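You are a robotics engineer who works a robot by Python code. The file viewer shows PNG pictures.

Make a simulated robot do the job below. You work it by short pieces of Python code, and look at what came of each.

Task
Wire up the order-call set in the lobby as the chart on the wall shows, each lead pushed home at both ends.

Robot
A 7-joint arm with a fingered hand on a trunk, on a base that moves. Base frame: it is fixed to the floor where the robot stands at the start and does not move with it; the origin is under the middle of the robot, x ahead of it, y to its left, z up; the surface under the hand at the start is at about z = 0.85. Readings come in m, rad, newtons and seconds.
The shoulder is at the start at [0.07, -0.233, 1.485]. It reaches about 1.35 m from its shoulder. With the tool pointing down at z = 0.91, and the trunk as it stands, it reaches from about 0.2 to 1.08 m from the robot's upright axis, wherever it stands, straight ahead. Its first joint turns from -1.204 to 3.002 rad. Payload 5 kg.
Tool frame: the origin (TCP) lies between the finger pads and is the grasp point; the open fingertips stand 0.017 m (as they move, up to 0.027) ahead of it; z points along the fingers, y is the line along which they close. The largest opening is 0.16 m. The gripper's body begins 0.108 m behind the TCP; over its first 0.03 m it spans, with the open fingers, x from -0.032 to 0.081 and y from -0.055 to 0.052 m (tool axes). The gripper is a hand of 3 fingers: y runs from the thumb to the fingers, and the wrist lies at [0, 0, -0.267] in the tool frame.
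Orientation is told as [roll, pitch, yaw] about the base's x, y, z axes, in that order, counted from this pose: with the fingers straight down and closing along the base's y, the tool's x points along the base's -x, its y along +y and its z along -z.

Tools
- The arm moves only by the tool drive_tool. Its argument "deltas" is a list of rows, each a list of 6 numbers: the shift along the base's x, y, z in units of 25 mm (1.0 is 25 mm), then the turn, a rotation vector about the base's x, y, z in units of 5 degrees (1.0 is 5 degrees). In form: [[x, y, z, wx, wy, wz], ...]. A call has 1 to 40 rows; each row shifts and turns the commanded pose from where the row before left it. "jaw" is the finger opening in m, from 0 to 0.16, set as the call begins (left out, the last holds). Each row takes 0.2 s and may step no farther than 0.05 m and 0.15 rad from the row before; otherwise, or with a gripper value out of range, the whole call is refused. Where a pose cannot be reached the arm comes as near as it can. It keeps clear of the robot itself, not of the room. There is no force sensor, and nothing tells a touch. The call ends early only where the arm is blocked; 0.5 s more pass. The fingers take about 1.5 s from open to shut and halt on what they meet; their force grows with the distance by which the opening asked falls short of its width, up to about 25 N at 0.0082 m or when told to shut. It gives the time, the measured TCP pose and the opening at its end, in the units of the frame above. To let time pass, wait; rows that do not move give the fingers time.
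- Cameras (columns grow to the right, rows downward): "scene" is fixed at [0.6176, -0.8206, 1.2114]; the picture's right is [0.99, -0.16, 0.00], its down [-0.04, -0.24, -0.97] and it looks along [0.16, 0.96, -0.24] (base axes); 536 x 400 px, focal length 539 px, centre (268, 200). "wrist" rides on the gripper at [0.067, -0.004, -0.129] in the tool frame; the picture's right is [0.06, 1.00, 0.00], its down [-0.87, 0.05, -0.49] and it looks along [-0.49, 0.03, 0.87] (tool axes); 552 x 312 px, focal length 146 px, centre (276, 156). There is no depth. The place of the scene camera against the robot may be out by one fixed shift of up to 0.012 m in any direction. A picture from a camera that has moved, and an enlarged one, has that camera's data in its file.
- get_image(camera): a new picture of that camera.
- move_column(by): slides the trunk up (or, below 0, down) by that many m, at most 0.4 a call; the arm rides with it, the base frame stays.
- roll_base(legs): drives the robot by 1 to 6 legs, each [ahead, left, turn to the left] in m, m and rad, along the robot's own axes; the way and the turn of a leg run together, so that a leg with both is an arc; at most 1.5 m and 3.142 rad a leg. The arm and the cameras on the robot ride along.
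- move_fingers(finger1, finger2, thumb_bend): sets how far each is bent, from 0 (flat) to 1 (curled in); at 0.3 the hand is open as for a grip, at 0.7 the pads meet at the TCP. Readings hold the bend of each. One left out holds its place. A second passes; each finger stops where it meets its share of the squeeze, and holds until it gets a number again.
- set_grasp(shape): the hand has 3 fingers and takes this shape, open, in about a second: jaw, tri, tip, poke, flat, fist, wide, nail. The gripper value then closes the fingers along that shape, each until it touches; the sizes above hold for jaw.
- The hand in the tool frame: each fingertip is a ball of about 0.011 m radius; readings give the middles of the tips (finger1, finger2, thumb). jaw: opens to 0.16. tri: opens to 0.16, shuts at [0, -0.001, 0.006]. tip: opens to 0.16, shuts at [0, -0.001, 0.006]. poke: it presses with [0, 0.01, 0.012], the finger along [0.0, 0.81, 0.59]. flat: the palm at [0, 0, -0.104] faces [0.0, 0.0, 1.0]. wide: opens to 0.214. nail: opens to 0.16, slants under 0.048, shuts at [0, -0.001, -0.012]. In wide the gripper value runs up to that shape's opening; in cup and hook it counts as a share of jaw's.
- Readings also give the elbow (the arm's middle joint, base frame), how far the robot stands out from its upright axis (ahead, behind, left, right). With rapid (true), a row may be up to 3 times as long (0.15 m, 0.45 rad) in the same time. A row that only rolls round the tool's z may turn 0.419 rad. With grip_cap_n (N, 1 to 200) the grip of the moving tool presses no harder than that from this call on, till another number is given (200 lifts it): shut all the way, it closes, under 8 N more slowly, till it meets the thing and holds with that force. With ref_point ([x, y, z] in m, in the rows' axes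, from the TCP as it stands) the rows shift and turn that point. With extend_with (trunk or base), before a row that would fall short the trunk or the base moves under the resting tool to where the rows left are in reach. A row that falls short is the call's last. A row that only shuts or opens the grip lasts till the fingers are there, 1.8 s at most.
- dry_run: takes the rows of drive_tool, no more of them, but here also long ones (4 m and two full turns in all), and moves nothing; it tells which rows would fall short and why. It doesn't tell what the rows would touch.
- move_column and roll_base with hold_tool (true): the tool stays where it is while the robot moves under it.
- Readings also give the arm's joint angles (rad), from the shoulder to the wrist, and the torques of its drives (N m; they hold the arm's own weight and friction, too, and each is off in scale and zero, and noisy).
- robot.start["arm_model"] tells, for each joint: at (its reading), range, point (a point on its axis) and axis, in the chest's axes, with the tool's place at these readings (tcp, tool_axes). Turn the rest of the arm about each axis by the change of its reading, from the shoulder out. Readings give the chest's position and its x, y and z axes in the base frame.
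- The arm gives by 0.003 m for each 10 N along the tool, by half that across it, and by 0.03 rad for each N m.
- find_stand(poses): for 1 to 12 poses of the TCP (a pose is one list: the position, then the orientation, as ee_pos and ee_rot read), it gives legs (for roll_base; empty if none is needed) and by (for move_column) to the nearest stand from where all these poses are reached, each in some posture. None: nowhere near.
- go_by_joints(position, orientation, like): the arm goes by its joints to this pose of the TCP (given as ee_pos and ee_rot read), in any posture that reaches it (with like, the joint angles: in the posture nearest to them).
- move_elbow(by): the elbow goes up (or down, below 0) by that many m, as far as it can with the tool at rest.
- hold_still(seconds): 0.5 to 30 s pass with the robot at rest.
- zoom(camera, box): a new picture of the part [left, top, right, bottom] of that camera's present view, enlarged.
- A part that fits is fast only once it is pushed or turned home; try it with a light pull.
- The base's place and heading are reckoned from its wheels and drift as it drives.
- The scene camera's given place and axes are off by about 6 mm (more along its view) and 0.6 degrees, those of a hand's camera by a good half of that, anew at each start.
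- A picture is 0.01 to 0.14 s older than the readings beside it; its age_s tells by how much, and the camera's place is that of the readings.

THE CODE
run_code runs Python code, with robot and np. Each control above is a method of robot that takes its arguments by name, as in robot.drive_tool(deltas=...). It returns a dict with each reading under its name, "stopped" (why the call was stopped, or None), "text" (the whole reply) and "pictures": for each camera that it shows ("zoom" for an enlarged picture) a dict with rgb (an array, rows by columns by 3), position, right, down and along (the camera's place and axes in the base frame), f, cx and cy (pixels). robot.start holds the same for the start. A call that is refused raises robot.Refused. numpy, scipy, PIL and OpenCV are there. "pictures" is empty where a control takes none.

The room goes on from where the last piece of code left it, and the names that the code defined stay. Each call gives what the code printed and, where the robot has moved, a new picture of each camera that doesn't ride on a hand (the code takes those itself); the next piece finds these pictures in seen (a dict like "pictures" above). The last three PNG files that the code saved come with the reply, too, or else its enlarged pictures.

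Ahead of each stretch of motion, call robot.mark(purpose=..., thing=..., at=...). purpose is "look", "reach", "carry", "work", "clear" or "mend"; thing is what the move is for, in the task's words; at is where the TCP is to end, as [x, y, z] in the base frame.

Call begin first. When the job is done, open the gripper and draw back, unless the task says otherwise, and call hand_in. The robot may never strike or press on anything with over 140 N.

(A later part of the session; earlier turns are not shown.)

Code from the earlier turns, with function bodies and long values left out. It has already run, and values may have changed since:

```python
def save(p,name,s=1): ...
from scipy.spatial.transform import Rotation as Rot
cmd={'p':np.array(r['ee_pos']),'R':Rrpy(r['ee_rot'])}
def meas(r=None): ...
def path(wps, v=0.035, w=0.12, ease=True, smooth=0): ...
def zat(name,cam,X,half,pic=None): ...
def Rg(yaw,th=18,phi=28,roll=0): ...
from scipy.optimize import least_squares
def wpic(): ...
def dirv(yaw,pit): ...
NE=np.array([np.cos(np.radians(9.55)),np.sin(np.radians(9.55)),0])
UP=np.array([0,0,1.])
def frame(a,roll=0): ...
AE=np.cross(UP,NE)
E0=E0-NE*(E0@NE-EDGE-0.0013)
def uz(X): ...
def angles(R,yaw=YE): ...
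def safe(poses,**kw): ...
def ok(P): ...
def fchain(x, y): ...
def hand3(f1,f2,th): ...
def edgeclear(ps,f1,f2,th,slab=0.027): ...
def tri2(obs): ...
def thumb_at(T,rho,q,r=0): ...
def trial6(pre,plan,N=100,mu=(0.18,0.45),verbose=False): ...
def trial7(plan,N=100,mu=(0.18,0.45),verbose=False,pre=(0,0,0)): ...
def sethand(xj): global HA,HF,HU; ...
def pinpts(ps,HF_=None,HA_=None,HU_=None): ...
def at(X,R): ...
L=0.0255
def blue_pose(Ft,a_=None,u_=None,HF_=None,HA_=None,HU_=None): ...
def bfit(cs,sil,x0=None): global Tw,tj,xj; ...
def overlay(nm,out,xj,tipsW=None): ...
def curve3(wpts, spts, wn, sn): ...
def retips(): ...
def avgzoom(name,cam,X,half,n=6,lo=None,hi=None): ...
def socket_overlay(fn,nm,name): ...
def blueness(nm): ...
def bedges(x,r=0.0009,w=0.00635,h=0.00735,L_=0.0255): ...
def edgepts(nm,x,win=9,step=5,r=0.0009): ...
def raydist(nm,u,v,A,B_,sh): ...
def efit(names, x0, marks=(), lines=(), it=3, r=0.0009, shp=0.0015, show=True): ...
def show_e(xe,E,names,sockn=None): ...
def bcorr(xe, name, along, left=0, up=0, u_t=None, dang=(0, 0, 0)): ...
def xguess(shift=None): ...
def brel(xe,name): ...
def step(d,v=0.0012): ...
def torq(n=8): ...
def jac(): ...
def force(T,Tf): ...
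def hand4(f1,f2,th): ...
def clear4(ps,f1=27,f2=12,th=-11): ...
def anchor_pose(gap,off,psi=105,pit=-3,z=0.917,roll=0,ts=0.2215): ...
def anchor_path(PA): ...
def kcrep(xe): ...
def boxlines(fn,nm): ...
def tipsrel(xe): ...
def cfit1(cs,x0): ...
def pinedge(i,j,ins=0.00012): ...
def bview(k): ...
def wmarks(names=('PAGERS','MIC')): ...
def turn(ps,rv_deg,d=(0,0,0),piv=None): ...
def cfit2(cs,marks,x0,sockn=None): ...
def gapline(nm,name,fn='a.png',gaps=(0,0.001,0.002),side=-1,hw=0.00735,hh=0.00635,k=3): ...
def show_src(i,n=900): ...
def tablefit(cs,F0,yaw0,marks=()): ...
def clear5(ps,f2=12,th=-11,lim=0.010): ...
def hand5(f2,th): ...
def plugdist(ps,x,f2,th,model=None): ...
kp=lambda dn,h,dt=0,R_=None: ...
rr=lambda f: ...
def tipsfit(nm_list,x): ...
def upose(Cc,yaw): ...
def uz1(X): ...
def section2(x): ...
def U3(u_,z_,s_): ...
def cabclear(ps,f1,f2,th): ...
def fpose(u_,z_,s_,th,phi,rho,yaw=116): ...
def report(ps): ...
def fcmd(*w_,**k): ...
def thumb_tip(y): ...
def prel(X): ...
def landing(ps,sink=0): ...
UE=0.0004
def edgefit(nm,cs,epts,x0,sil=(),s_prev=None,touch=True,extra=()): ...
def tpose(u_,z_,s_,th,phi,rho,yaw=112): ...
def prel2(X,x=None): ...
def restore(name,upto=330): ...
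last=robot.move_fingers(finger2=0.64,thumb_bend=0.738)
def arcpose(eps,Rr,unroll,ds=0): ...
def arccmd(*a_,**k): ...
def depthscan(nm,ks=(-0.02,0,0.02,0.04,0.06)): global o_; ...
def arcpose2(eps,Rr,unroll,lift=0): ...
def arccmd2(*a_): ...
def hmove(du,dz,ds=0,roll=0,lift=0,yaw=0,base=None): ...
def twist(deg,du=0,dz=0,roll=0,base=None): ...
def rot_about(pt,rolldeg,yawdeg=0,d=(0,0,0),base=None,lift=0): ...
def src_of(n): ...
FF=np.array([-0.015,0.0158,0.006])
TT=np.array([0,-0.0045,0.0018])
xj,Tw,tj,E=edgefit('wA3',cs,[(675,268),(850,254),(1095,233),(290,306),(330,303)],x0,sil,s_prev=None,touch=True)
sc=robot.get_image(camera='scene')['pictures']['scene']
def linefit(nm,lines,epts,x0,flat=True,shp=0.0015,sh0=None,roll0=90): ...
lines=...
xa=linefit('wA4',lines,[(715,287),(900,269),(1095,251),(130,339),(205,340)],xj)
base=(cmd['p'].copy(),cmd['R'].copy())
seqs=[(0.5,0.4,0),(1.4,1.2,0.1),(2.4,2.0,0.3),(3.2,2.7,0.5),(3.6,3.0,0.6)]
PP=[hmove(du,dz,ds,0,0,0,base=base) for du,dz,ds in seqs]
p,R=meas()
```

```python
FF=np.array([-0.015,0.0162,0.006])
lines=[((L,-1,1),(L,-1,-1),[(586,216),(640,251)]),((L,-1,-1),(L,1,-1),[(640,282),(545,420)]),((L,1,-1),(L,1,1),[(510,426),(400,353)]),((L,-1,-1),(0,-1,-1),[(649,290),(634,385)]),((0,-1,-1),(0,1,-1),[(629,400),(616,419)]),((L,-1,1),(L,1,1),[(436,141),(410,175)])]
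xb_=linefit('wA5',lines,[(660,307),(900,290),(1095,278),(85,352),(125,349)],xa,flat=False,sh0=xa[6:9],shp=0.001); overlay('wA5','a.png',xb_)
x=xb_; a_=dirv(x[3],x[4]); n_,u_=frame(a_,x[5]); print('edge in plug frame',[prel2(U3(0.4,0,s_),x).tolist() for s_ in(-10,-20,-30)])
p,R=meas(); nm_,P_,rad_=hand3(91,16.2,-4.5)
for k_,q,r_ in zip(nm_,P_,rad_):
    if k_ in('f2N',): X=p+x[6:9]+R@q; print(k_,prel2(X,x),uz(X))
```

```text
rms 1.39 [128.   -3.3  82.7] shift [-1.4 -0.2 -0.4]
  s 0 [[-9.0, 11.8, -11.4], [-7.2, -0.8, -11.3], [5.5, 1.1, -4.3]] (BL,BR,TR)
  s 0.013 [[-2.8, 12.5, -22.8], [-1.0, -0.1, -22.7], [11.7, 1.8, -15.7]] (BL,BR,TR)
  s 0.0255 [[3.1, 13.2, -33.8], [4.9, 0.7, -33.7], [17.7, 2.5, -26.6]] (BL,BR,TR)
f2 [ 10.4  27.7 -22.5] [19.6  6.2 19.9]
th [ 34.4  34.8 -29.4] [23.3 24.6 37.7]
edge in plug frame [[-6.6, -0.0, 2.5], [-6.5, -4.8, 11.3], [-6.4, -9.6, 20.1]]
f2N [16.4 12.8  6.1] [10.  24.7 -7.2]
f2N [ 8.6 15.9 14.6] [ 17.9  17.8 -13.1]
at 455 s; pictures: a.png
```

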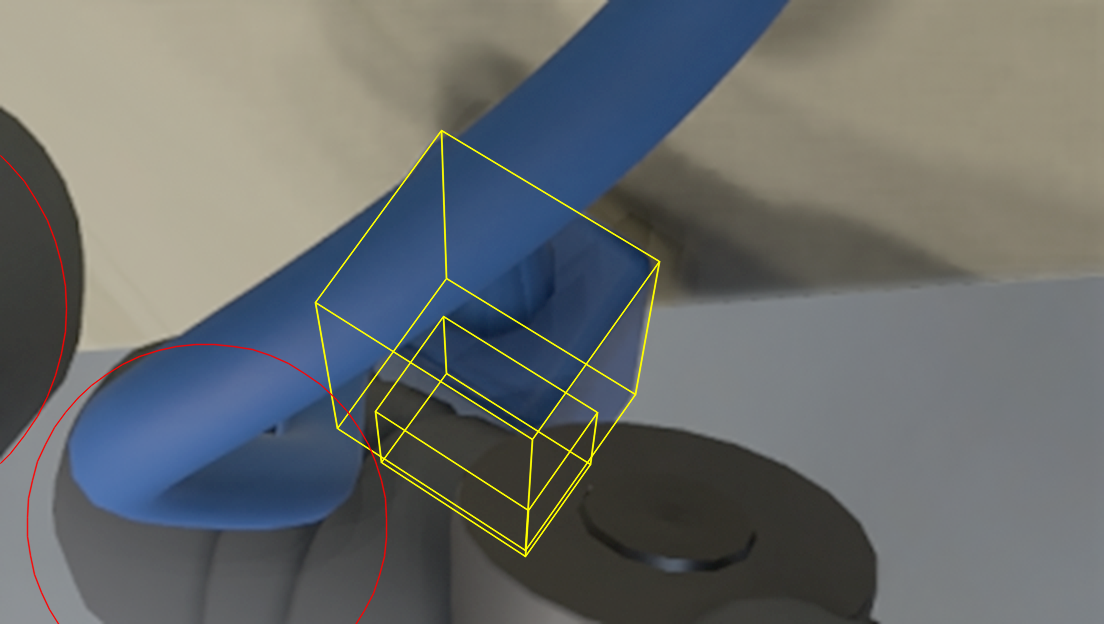

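```python
def gaps(ps,x,f1=91,f2=16.2,th=-4.5,lim=5):
    nm,P,rad=hand3(f1,f2,th); Q=ps[0]+P@ps[1].T; a=dirv(x[3],x[4]); n,u=frame(a,x[5]); B=np.column_stack([n,u,-a]); q=(Q-x[:3])@B*1000
    out=[]
    for k in range(len(nm)):
        cl=np.clip(q[k],[-6.35,-7.35,0],[6.35,7.35,25.5]); d=np.linalg.norm(q[k]-cl)-rad[k]*1000
        if d<lim: out.append((nm[k],round(d,1),cl.round(1).tolist(),((q[k]-cl)/max(np.linalg.norm(q[k]-cl),1e-9)).round(2).tolist()))
    return out
p,R=meas()
for g_ in gaps((p+xb_[6:9],R),xb_): print(g_)
print(angles(R,127).round(1),angles(R,110).round(1))
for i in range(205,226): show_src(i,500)
```

```text
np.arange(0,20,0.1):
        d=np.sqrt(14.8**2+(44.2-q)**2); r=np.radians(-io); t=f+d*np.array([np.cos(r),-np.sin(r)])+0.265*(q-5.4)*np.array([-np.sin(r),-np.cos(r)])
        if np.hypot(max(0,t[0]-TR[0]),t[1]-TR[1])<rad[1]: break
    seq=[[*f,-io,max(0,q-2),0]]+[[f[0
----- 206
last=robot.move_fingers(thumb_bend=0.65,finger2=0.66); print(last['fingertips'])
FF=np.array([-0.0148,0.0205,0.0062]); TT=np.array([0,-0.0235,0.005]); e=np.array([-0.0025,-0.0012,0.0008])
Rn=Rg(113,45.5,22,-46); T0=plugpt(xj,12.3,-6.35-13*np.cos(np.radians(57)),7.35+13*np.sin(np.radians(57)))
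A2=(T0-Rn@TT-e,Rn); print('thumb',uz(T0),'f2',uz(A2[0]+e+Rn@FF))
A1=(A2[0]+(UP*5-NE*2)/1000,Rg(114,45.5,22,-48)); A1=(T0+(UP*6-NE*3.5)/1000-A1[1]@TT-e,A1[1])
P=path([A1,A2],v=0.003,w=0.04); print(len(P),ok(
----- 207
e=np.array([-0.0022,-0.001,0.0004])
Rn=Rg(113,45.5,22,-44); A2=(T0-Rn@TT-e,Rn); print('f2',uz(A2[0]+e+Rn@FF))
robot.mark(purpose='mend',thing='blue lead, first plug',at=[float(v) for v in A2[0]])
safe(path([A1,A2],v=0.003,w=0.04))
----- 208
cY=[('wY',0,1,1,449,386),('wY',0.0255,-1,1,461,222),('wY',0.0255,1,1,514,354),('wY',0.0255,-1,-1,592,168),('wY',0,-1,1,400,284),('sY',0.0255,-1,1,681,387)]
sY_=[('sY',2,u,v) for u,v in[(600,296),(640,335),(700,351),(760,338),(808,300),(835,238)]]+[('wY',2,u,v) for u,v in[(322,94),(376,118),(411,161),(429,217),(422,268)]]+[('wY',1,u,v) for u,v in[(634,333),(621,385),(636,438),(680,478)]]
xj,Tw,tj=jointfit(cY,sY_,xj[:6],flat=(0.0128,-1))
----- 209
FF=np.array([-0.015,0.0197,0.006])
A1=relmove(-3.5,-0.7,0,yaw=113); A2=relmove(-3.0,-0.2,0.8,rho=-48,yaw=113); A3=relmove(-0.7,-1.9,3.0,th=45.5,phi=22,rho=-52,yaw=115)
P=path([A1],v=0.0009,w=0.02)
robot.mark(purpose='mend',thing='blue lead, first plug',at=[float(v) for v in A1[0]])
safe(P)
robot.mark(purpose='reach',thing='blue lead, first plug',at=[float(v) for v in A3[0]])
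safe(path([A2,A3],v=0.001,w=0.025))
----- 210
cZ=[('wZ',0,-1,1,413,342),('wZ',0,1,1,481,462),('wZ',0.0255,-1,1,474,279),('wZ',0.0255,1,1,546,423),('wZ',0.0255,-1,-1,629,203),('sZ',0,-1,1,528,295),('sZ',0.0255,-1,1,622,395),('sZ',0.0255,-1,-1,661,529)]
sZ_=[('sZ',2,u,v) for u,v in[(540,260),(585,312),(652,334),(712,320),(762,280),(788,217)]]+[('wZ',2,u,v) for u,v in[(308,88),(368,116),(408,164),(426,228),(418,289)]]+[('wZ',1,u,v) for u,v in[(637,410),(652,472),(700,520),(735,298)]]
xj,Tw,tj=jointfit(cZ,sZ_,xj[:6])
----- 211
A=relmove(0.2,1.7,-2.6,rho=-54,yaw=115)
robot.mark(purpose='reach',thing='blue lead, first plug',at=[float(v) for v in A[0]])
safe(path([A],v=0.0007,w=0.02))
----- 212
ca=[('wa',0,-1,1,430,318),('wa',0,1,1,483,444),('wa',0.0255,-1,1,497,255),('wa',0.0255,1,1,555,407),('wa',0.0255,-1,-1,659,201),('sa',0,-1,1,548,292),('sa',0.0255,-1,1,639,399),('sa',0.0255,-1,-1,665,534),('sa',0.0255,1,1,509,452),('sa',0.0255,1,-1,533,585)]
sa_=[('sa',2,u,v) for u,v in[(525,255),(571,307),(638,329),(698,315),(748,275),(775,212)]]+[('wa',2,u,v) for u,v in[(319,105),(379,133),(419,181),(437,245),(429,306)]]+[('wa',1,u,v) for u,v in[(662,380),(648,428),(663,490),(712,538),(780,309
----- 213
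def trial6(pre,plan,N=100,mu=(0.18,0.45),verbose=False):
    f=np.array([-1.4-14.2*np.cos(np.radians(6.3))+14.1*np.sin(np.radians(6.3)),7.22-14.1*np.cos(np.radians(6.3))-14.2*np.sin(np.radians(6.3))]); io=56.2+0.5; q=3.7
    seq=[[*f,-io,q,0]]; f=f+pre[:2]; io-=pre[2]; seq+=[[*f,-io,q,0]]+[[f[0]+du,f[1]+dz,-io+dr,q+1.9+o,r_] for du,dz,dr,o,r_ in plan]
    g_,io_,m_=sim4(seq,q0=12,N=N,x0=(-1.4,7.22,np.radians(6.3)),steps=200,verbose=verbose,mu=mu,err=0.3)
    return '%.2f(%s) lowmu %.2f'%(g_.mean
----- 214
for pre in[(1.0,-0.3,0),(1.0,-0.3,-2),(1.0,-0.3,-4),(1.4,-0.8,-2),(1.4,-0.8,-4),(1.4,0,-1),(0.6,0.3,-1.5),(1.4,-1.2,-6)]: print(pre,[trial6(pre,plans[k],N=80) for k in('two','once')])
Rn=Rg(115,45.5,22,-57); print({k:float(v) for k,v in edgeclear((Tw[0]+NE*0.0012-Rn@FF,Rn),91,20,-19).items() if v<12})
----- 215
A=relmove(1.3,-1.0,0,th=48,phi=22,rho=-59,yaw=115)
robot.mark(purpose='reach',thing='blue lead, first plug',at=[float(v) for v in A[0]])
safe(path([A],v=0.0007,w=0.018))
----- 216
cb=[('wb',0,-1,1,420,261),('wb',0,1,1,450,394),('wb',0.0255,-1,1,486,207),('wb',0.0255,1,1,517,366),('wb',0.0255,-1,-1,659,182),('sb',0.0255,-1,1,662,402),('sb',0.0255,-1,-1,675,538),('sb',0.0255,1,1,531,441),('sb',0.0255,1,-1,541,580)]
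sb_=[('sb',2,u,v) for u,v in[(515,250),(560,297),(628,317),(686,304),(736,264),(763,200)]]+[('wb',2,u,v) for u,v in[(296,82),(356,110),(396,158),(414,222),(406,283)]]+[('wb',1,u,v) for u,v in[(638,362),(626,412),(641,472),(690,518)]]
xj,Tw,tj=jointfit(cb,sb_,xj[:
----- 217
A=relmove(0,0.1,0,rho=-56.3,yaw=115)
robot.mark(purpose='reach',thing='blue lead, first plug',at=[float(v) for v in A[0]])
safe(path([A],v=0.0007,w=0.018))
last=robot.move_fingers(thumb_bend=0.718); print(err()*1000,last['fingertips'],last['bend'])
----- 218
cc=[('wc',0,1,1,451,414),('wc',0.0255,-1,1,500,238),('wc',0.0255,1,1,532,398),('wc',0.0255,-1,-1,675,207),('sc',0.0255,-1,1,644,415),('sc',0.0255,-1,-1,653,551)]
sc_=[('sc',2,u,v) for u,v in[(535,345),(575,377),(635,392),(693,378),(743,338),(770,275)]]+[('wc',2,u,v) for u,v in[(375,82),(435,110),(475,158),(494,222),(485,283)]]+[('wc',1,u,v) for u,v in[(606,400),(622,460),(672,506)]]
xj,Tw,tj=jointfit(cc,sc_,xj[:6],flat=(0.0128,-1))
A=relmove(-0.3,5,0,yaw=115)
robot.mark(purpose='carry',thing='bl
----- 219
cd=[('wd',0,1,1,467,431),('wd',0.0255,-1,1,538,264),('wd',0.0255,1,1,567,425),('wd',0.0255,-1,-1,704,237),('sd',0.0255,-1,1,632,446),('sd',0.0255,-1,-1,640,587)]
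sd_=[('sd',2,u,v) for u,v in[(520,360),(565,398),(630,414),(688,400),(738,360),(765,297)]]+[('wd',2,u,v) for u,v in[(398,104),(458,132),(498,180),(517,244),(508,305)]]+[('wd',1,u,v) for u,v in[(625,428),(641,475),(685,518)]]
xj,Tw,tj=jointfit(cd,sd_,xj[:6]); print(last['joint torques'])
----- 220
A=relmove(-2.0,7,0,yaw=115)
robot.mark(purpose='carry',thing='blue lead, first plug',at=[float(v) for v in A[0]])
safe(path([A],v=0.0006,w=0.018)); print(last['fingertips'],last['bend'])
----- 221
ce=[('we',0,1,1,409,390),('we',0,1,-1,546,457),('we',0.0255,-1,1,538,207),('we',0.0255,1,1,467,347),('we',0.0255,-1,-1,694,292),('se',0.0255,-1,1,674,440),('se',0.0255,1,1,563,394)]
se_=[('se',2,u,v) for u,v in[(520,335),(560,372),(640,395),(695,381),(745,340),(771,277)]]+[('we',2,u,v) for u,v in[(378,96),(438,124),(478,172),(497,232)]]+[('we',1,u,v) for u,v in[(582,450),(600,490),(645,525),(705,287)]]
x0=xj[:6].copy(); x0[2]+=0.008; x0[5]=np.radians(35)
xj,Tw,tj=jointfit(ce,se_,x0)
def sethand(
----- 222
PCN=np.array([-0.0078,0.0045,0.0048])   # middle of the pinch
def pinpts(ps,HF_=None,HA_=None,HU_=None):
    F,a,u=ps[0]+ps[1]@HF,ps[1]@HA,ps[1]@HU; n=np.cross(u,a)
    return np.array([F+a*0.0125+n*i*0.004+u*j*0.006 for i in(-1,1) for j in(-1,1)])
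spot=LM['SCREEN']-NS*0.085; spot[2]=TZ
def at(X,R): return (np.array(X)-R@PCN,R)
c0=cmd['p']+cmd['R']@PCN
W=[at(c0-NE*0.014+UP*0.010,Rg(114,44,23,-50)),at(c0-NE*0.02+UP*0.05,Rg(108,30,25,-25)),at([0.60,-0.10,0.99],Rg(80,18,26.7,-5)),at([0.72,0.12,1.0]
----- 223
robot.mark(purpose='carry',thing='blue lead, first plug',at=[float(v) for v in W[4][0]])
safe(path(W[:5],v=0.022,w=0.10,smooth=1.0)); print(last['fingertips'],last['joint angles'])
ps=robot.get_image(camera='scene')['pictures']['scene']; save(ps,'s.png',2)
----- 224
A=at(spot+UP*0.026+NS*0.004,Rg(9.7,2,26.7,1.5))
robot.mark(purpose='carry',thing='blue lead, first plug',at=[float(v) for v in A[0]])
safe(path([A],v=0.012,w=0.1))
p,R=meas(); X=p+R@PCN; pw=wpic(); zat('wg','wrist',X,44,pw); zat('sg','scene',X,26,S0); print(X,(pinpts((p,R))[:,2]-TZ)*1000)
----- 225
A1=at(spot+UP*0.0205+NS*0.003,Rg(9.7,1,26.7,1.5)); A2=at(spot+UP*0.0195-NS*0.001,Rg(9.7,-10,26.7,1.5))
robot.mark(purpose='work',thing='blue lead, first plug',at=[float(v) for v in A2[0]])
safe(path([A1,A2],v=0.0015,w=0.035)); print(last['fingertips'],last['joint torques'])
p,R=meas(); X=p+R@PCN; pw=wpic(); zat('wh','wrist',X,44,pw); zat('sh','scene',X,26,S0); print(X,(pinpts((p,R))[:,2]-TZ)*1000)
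at 455 s; pictures: none, as the robot has not moved
```

```python
for g_ in gaps((p+xb_[6:9],R),xb_): print(g_)
print(angles(R,127).round(1),angles(R,110).round(1))
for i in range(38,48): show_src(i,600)
```

```text
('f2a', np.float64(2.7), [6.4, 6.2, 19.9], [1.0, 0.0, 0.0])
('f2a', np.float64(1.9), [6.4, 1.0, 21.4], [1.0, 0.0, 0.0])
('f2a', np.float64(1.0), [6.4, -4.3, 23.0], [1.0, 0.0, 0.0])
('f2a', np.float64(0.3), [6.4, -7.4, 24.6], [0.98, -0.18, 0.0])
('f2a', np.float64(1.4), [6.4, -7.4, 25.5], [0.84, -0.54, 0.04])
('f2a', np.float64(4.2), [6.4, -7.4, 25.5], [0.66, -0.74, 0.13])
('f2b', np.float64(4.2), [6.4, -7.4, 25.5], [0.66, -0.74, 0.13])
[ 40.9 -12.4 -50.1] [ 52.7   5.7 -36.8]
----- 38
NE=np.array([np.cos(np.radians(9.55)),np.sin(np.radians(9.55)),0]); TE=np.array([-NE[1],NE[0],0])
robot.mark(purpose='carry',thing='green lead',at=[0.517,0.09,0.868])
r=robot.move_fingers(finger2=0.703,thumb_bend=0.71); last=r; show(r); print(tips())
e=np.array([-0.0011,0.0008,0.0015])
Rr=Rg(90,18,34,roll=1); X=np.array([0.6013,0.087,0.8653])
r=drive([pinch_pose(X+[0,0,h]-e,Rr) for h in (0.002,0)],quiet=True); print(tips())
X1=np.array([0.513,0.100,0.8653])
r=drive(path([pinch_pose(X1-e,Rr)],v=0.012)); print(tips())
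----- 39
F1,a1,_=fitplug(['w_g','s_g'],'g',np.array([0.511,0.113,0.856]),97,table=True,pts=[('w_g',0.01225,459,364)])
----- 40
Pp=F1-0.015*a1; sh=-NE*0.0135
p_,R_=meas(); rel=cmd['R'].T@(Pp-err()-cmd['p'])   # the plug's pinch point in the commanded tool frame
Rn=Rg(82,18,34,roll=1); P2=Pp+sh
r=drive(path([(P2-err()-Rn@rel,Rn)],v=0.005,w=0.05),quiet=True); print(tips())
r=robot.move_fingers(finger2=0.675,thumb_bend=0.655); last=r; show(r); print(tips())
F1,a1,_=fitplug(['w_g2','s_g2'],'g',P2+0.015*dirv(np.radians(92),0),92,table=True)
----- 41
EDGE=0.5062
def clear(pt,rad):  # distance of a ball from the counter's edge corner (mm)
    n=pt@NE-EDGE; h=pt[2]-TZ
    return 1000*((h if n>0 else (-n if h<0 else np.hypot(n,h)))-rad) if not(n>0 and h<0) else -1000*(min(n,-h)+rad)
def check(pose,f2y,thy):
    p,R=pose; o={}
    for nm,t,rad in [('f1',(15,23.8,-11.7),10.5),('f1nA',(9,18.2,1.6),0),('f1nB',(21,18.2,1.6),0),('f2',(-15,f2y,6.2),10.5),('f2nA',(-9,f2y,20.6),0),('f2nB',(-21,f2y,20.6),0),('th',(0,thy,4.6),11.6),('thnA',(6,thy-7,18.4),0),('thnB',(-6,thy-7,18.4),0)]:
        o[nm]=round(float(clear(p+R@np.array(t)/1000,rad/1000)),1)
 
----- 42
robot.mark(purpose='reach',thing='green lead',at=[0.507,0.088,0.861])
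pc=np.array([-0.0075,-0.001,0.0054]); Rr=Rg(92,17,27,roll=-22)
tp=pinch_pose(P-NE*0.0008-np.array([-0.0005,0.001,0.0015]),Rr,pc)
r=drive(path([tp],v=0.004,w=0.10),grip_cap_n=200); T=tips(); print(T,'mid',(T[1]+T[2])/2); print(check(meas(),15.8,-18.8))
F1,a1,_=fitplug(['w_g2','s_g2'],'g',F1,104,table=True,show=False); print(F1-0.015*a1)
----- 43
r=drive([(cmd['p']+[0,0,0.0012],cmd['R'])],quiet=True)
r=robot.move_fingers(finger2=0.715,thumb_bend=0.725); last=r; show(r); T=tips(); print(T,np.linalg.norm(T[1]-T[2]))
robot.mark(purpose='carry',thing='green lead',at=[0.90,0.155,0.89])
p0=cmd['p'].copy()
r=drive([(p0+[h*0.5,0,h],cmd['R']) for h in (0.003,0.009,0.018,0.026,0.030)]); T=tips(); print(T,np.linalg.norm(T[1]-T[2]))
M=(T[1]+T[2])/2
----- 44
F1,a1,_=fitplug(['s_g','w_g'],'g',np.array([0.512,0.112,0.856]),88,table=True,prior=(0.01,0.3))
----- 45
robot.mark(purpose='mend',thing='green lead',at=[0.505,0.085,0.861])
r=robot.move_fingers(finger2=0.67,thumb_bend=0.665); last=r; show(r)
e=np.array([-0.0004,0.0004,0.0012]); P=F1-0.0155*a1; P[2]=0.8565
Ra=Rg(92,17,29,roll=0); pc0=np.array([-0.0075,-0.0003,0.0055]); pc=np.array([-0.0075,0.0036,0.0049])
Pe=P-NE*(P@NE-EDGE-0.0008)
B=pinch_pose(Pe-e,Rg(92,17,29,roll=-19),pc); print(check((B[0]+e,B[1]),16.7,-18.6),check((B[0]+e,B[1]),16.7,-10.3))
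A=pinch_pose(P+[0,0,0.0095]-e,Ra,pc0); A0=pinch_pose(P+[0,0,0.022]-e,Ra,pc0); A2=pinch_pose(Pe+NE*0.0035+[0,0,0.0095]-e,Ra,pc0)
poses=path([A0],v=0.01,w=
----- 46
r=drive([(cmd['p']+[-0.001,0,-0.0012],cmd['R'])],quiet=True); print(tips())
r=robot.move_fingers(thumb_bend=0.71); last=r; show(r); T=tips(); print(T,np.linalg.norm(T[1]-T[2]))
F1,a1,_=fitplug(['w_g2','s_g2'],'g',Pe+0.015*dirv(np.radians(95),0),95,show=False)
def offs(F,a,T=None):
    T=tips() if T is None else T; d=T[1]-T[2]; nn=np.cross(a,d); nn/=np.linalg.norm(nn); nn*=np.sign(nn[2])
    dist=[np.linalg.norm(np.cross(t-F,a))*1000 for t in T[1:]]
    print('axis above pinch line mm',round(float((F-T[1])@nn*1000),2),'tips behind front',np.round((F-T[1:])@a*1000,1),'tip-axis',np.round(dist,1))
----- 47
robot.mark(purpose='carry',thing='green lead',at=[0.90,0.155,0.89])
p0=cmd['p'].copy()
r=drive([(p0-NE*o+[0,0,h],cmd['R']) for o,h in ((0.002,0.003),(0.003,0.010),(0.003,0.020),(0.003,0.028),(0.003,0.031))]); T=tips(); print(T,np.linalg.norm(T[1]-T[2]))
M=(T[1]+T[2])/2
at 455 s; pictures: none, as the robot has not moved
```

```python
def tilt_about_edge(x,deg):
    dR=Rot.from_rotvec(AE*np.radians(deg)).as_matrix(); A=E0+NE*UE; A=np.array([A[0],A[1],0.8498]); a=dirv(x[3],x[4]); n,u=frame(a,x[5])
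    F=A+dR@(x[:3]-A); a2=dR@a; n2=dR@n; n0,u0=frame(a2,0)
    return np.r_[F,np.arctan2(a2[1],a2[0]),np.arcsin(a2[2]),np.arctan2(n2@u0,n2@n0),x[6:9]]
xf=tilt_about_edge(xb_,8); print(np.degrees(xf[3:6]).round(1)); section2(xf)
p,R=meas(); dv=p+xb_[6:9]-cmd['p']; print('dv',dv*1000)
base=(cmd['p'].copy(),cmd['R'].copy()); a=dirv(xf[3],0)
for fw,dz in[(0,0),(0,-2),(5,0),(5,-2),(5,-3),(5,-4)]:
    ps=hmove(fw*(a@NE),dz,fw*(a@AE),base=base); g_=min(gaps((ps[0]+dv,ps[1]),xf,lim=9),key=lambda g:g[1]); print(fw,dz,g_,{k:float(v) for k,v in edgeclear((ps[0]+dv-NE*UE,ps[1]),91,16.2,-4.5).items() if v<14})
ps=hmove(5*(a@NE)+7,-3.5,5*(a@AE),base=base); print({k:float(v) for k,v in edgeclear((ps[0]+dv-NE*UE,ps[1]),91,16.2,-4.5).items() if v<14})
for yw in(127,120):
  for th_,ro in((15,-20),(22,-20),(30,-22),(40,-24)):
    R_=Rg(yw,th_,25,ro); ps=(U3(-10.6,4,-27)-R_@FF,R_)
    print(yw,th_,ro,{k:float(v) for k,v in edgeclear((ps[0]-NE*UE,ps[1]),91,16.2,-24).items() if v<9},ok(path([(ps[0]+UP*0.02,R_),ps],v=0.02,w=0.1)))
```

```text
[128.2   0.5  89.7]
  s 0 [[-7.3, 13.0, -11.4], [-7.3, 0.3, -11.3], [5.6, 0.3, -4.3]] (BL,BR,TR)
  s 0.013 [[-1.0, 12.8, -22.8], [-1.0, 0.1, -22.7], [11.9, 0.2, -15.7]] (BL,BR,TR)
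  s 0.0255 [[5.0, 12.7, -33.8], [5.0, 0.0, -33.7], [17.9, 0.1, -26.6]] (BL,BR,TR)
dv [-1.9595  1.0329  0.9429]
0 0 ('f2a', np.float64(1.3), [6.4, -7.4, 23.0], [0.92, -0.4, 0.0]) {'f2a': 11.7, 'f2b': 11.7}
0 -2 ('f2a', np.float64(-0.5), [6.4, -7.4, 23.0], [0.89, -0.46, 0.0]) {'f1c': 13.0, 'f2a': 9.9, 'f2b': 9.9}
5 0 ('f2a', np.float64(1.3), [6.4, -7.4, 18.0], [0.92, -0.4, 0.0]) {'f2a': 12.7, 'f2b': 12.7}
5 -2 ('f2a', np.float64(-0.5), [6.4, -7.4, 18.0], [0.89, -0.46, 0.0]) {'f2a': 10.8, 'f2b': 10.9}
5 -3 ('f2a', np.float64(-1.4), [6.4, -7.4, 16.4], [1.0, -0.01, 0.0]) {'f2a': 9.8, 'f2b': 10.0}
5 -4 ('f2a', np.float64(-2.4), [6.4, -7.4, 16.4], [1.0, -0.02, 0.0]) {'f1c': 13.9, 'f2a': 8.9, 'f2b': 9.2, 'f2N': 13.1}
{'f1a': 12.0, 'f1b': 12.2, 'f1c': 8.5, 'f2a': 7.1, 'f2b': 7.1, 'f2N': 13.6}
127 15 -20 {'th1': 8.8, 'f2a': 1.2, 'f2N': 2.6} OK
127 22 -20 {'f2a': 1.2, 'f2N': 3.4} OK
127 30 -22 {'f2a': 1.2, 'f2N': 4.1} OK
127 40 -24 {'f1a': 8.1, 'f1b': 1.6, 'f1c': -0.5, 'f2a': 1.2, 'f2b': 8.1, 'f2N': 5.1} OK
120 15 -20 {'th1': 8.8, 'f2a': 1.2, 'f2N': 2.3} OK
120 22 -20 {'f2a': 1.2, 'f2N': 3.0} OK
120 30 -22 {'f2a': 1.2, 'f2N': 3.4} OK
120 40 -24 {'f2a': 1.2, 'f2N': 4.1} OK
at 455 s; pictures: scene
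```

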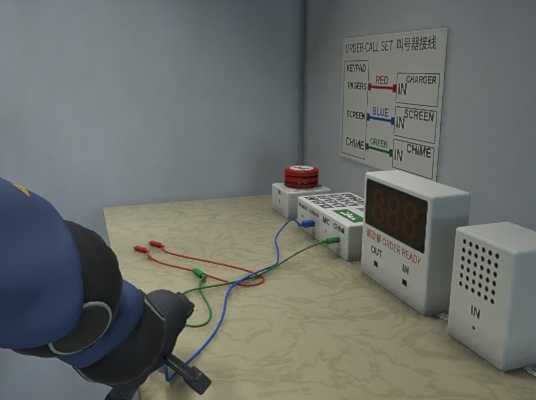

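```python
an,aa_=a@NE,a@AE
seqs=[(1,-0.2,0),(3,-0.9,0),(5,-1.8,0),(6,-2.6,0.2),(6,-2.9,0.9),(6,-3.0,2.0),(6,-3.0,3.3),(6,-3.0,4.6),(6,-3.0,5.9),(6,-3.0,7.0),(6,-3.0,7.5)]
PP=[hmove(fw*an+du,dz,fw*aa_,base=base) for fw,dz,du in seqs]
robot.mark(purpose='mend',thing='blue lead, second plug: slide it back onto the counter',at=[float(v) for v in PP[-1][0]])
r=safe(PP); print(last['joint torques'],last['bend']); retips()
avgzoom('wA6','wrist',xf[:3]-a*0.016-xf[6:9]+NE*0.005,32,n=4,lo=0,hi=130)
p,R=meas(); print('f2',uz(p+R@np.array(last['fingertips'][1])),'th',uz(p+R@np.array(last['fingertips'][2])))
overlay('wA6','a.png',xf)
```

```text
err mm [-0.7 -0.6  1.2] deg [ 0.19 -0.17  0.03]
[32.47, 14.59, 15.87, 5.69, 2.07, 0.17, 0.3] [0.3, 0.68, 0.73]
tips [[15.4, 91.0, 6.3], [-15.0, 15.0, 4.9], [0.0, -5.0, 2.0]]
f2 [ 16.6  26.3 -19.9] th [ 40.3  32.3 -25.7]
at 457 s; pictures: scene, wA6.png, a.png
```

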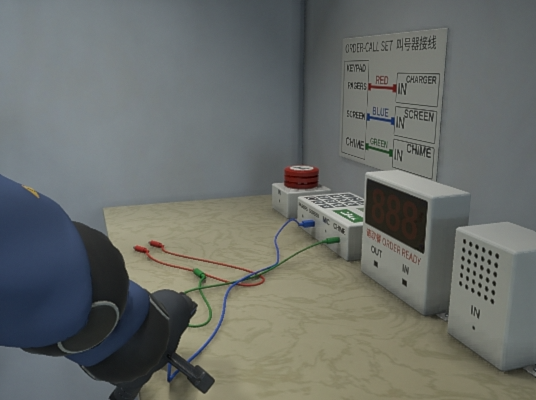

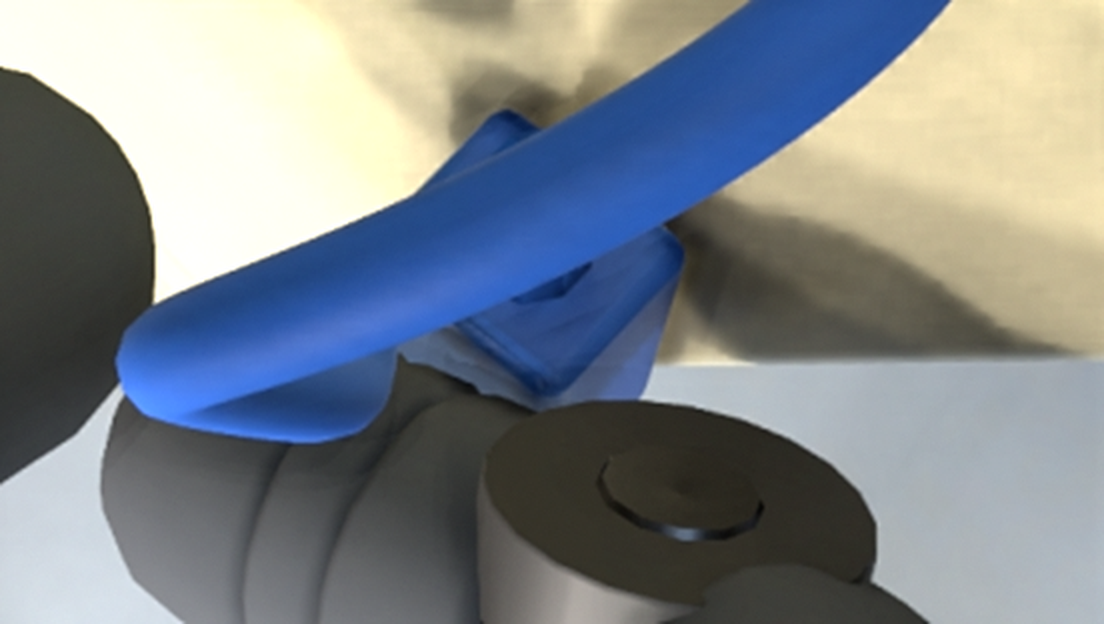

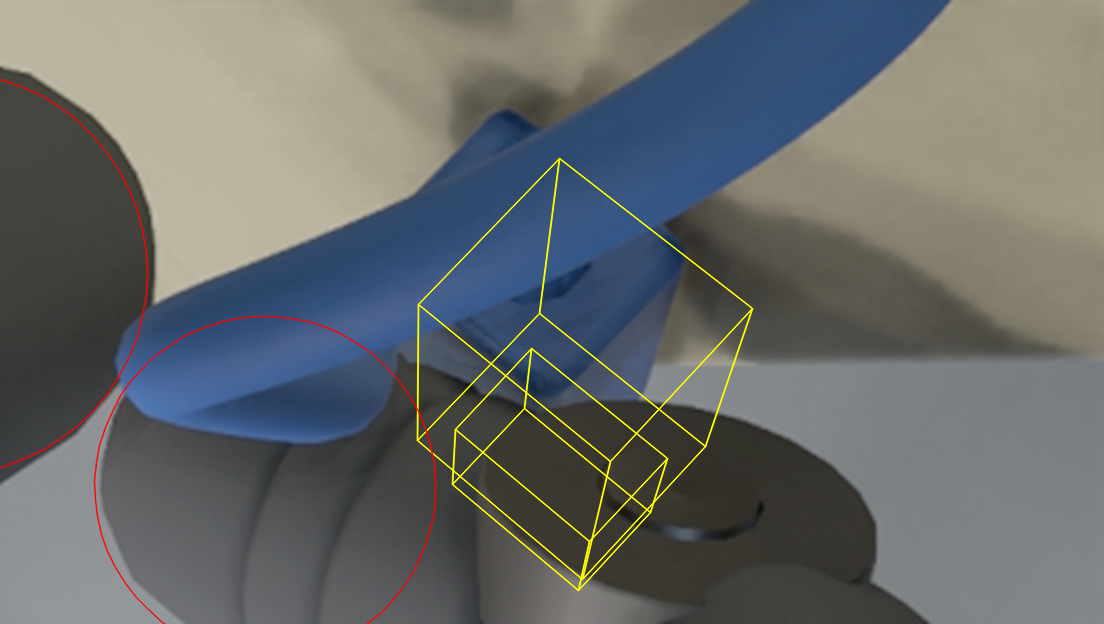

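```python
FF=np.array([-0.015,0.0153,0.0055])
lines=[((L,-1,1),(L,-1,-1),[(512,111),(537,128),(667,226),(680,240)]),((L,-1,-1),(L,1,-1),[(674,275),(562,391)]),((L,1,-1),(L,1,1),[(530,390),(457,327)]),((L,-1,-1),(0,-1,-1),[(680,280),(645,395)]),((L,-1,1),(L,1,1),[(496,114),(418,192)])]
x0=xf.copy(); x0[:3]+=NE*0.006
xc=linefit('wA6',lines,[(660,365),(900,361),(1095,357)],x0,flat=True,sh0=xa[6:9],shp=0.001); overlay('wA6','a.png',xc)
p,R=meas()
for g_ in gaps((p+xc[6:9],R),xc,f2=15.3,lim=3): print(g_)
```

```text
rms 0.64 [126.3  -0.2  89.7] shift [-1.6 -0.3 -0.4]
  s 0 [[-2.1, 12.8, -10.5], [-2.0, 0.1, -10.5], [11.1, 0.2, -3.9]] (BL,BR,TR)
  s 0.013 [[3.8, 12.8, -22.1], [3.9, 0.1, -22.1], [17.0, 0.2, -15.5]] (BL,BR,TR)
  s 0.0255 [[9.4, 12.9, -33.3], [9.5, 0.2, -33.3], [22.6, 0.3, -26.6]] (BL,BR,TR)
f2 [ 14.9  25.4 -19.4] [18.9  3.9 15.6]
th [ 38.3  31.7 -25.9] [25.  21.9 32.1]
('f2a', np.float64(1.8), [6.4, 4.2, 15.3], [1.0, 0.0, 0.0])
('f2a', np.float64(0.3), [6.4, -0.9, 17.0], [1.0, 0.0, 0.0])
('f2a', np.float64(-1.2), [6.4, -6.1, 18.8], [1.0, 0.0, 0.0])
('f2a', np.float64(-1.9), [6.4, -7.4, 20.5], [0.92, -0.38, 0.0])
('f2a', np.float64(-0.3), [6.4, -7.4, 22.3], [0.68, -0.73, 0.0])
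('f2a', np.float64(2.9), [6.4, -7.4, 24.0], [0.46, -0.89, 0.0])
('f2b', np.float64(2.9), [6.4, -7.4, 24.0], [0.46, -0.89, 0.0])
at 457 s; pictures: a.png
```

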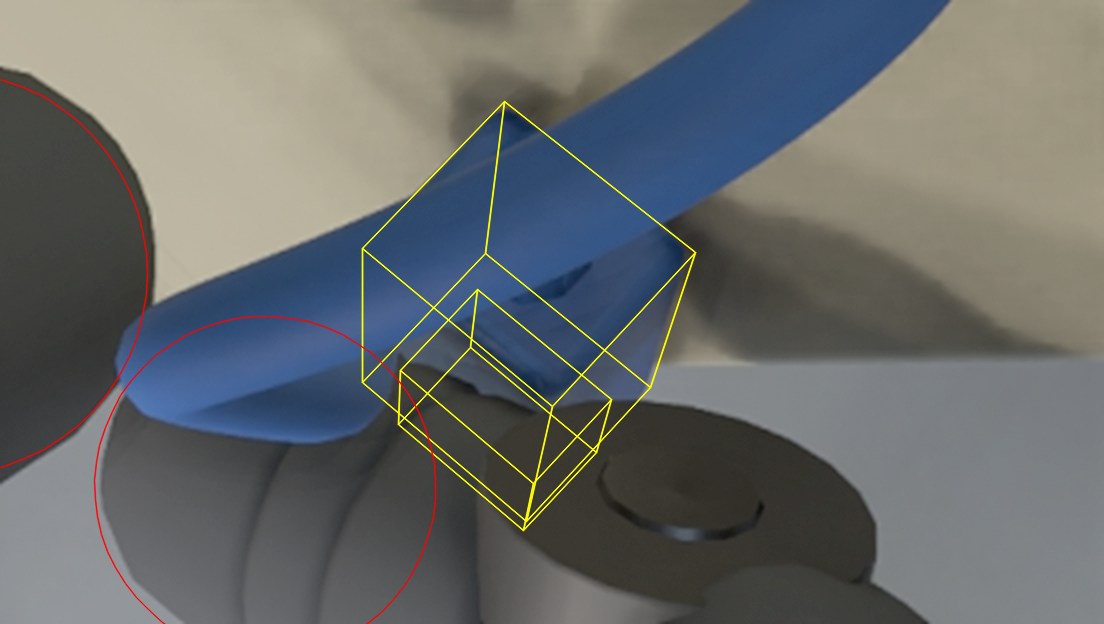

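```python
base=(cmd['p'].copy(),cmd['R'].copy())
PP=[hmove(du,dz,0,base=base) for du,dz in[(0,0.5),(-0.2,1.6),(-0.4,2.8),(-0.6,3.8),(-0.7,4.2)]]
robot.mark(purpose='reach',thing='blue lead, second plug',at=[float(v) for v in PP[-1][0]])
r=safe(PP); print(last['joint torques'],last['bend']); retips()
avgzoom('wA7','wrist',xc[:3]-a*0.016-xc[6:9],32,n=4,lo=0,hi=130)
p,R=meas(); print('f2',uz(p+R@np.array(last['fingertips'][1])),'th',uz(p+R@np.array(last['fingertips'][2])))
overlay('wA7','a.png',xc)
```

```text
err mm [-0.7  0.2 -0.6] deg [ 0.23 -0.2  -0.06]
[30.21, 17.42, 13.5, 5.35, 2.59, 0.63, 0.23] [0.3, 0.67, 0.73]
tips [[15.4, 90.9, 6.4], [-14.9, 16.0, 6.0], [-0.1, -5.0, 2.1]]
f2 [ 15.6  27.5 -18.2] th [ 39.7  34.7 -24.8]
at 459 s; pictures: scene, wA7.png, a.png
```

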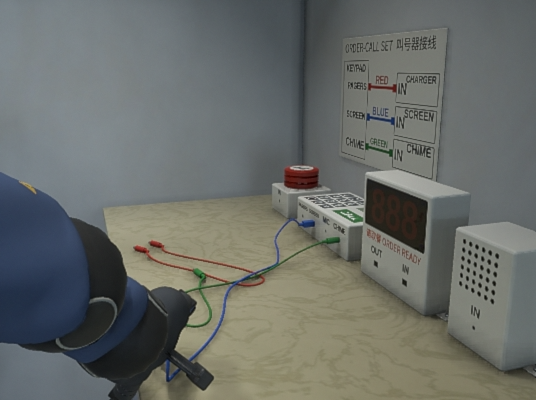

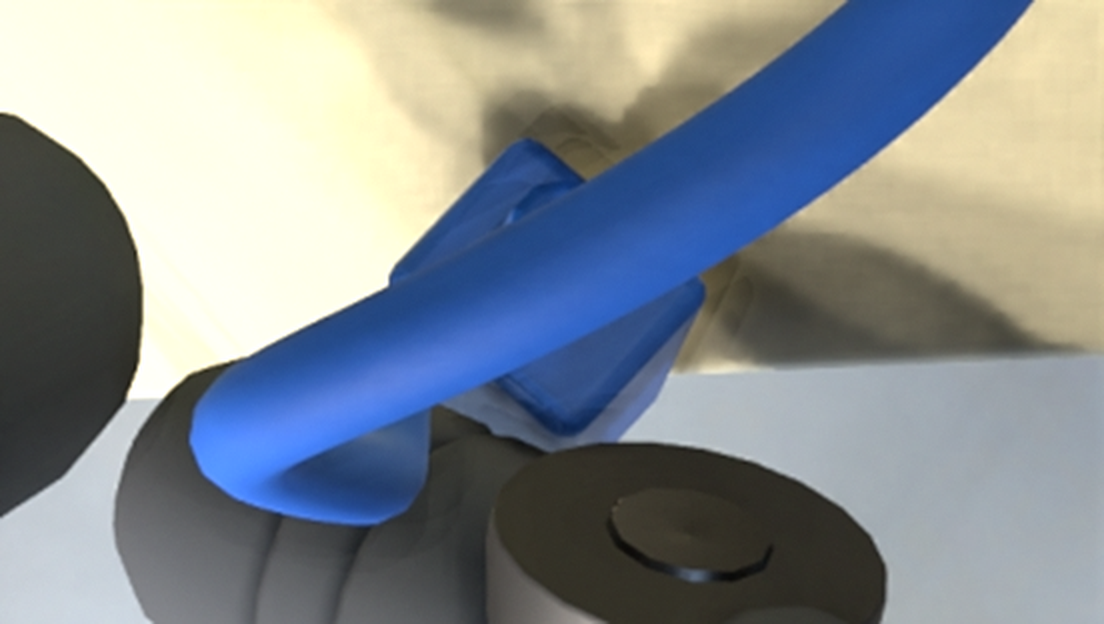

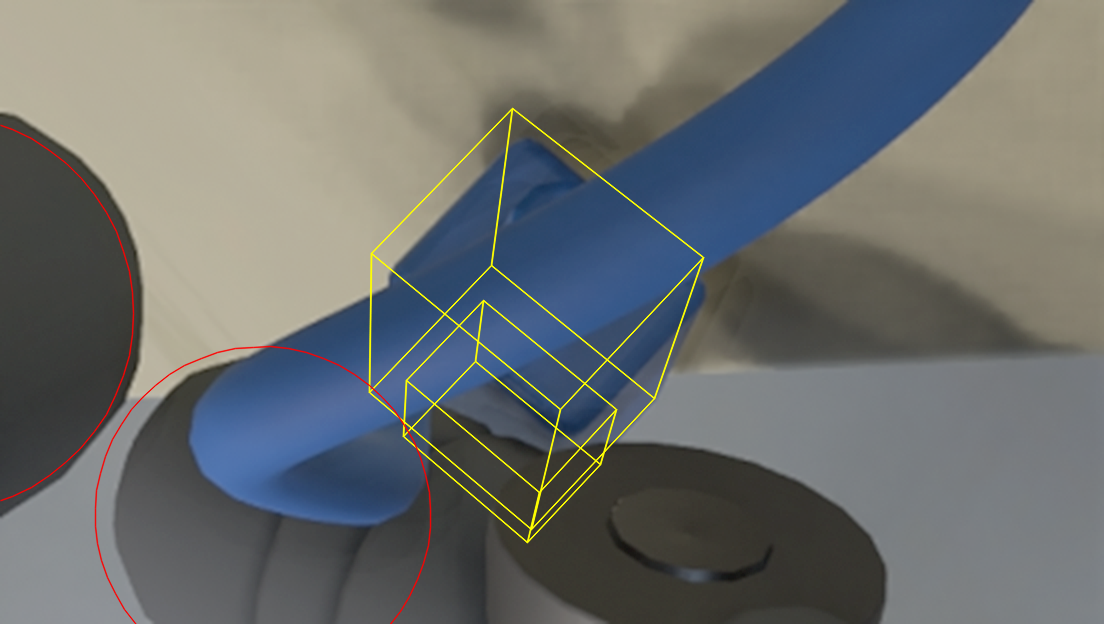

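```python
FF=np.array([-0.015,0.0162,0.006])
lines=[((L,-1,1),(L,-1,-1),[(537,142),(583,179),(698,279)]),((L,-1,-1),(L,1,-1),[(696,312),(585,428)]),((L,1,-1),(L,1,1),[(552,432),(497,383)]),((L,-1,-1),(0,-1,-1),[(700,310),(660,393)]),((L,-1,1),(L,1,1),[(515,143),(396,265)]),((0,-1,-1),(0,1,-1),[(650,405),(620,440)])]
xd=linefit('wA7',lines,[(680,374),(900,363),(1095,353),(130,400),(155,399)],xc,flat=False,sh0=xc[6:9],shp=0.001); overlay('wA7','a.png',xd)
p,R=meas()
for g_ in gaps((p+xd[6:9],R),xd,f2=16.2,lim=3): print(g_)
save(wpic(),'wr.png',2)
```

```text
rms 1.77 [122.5  -3.2  90.2] shift [-1.7 -0.3 -1.4]
  s 0 [[-2.0, 12.3, -11.8], [-1.8, -0.4, -12.5], [11.8, -0.4, -6.7]] (BL,BR,TR)
  s 0.013 [[3.1, 13.0, -23.8], [3.3, 0.3, -24.4], [16.8, 0.3, -18.7]] (BL,BR,TR)
  s 0.0255 [[8.0, 13.7, -35.3], [8.2, 1.0, -35.9], [21.7, 1.0, -30.2]] (BL,BR,TR)
f2 [ 13.7  26.  -18.3] [19.4  4.5 12.8]
th [ 37.6  33.1 -25.1] [25.7 23.8 28.8]
('f2a', np.float64(2.5), [6.4, 4.5, 12.8], [1.0, 0.0, 0.0])
('f2a', np.float64(0.9), [6.4, -0.5, 14.8], [1.0, 0.0, 0.0])
('f2a', np.float64(-0.7), [6.4, -5.5, 16.9], [1.0, 0.0, 0.0])
('f2a', np.float64(-1.8), [6.4, -7.4, 19.0], [0.95, -0.3, 0.0])
('f2a', np.float64(-0.7), [6.4, -7.4, 21.0], [0.73, -0.68, 0.0])
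('f2a', np.float64(2.1), [6.4, -7.4, 23.1], [0.5, -0.87, 0.0])
('f2b', np.float64(2.1), [6.4, -7.4, 23.1], [0.5, -0.87, 0.0])
at 459 s; pictures: a.png, wr.png
```

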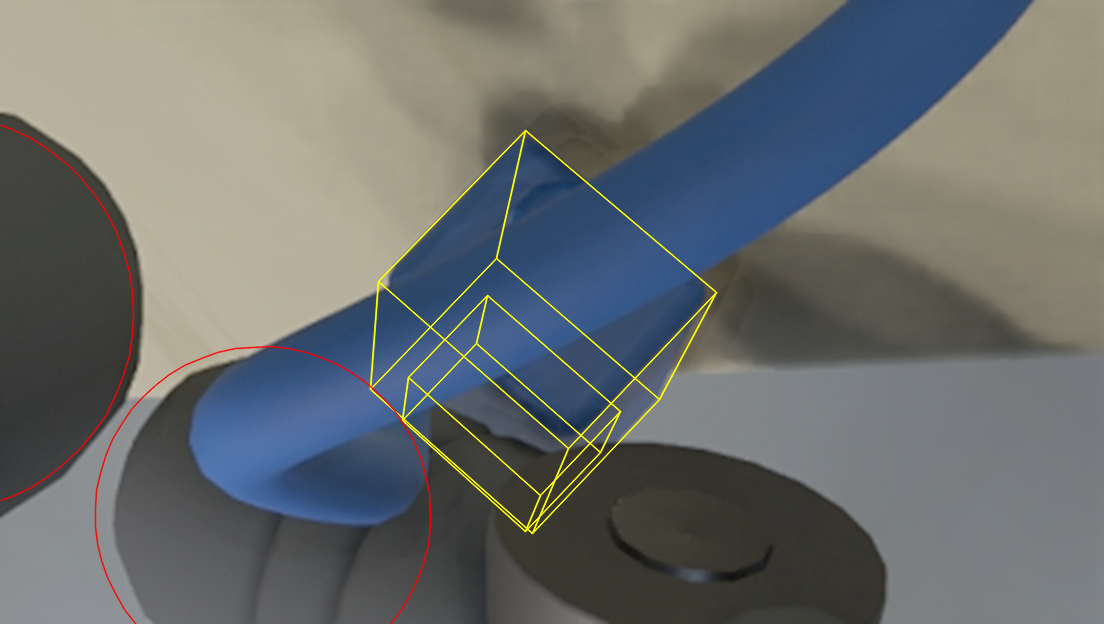

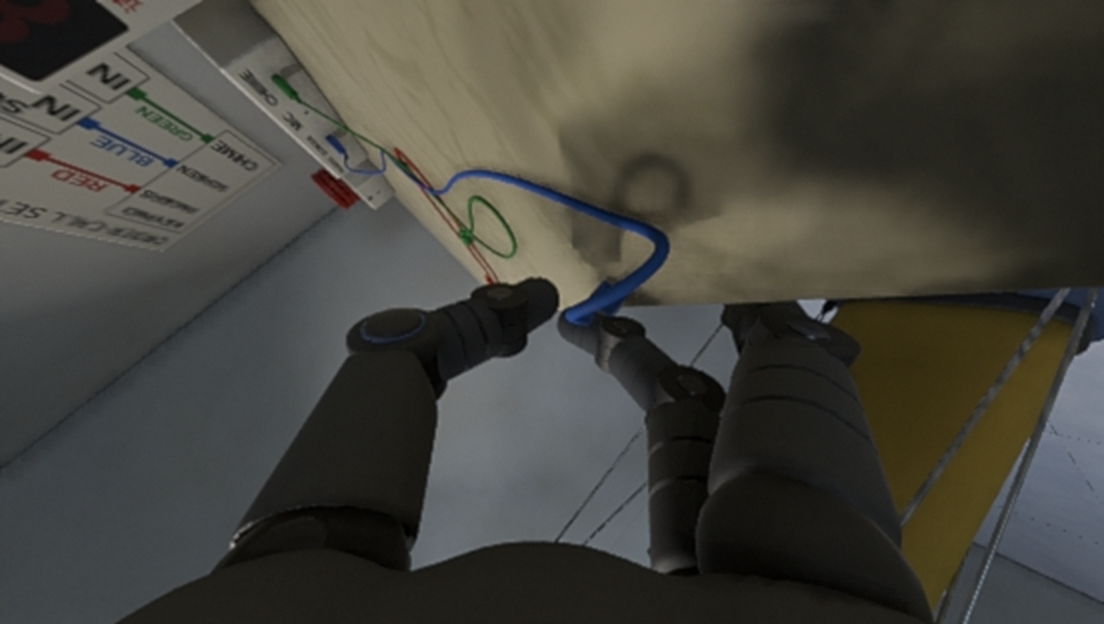

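```python
base=(cmd['p'].copy(),cmd['R'].copy())
PP=[hmove(du,dz,0,base=base) for du,dz in[(-0.1,0.4),(-0.4,1.2),(-0.8,2.1),(-1.1,2.8),(-1.2,3.0)]]
robot.mark(purpose='reach',thing='blue lead, second plug',at=[float(v) for v in PP[-1][0]])
r=safe(PP); print(last['joint torques'],last['bend']); retips()
avgzoom('wA8','wrist',xc[:3]-a*0.016-xc[6:9],32,n=4,lo=0,hi=130)
p,R=meas(); print('f2',uz(p+R@np.array(last['fingertips'][1])),'th',uz(p+R@np.array(last['fingertips'][2])))
overlay('wA8','a.png',xd)
```

```text
err mm [-0.5 -0.1  0.7] deg [ 0.15 -0.35 -0.  ]
[32.72, 17.17, 15.08, 8.9, 2.48, 0.83, 0.28] [0.3, 0.67, 0.73]
tips [[15.4, 90.9, 6.5], [-15.0, 15.9, 6.2], [-0.1, -5.0, 2.1]]
f2 [ 14.7  31.7 -18.4] th [ 38.8  39.1 -25.1]
at 460 s; pictures: scene, wA8.png, a.png
```

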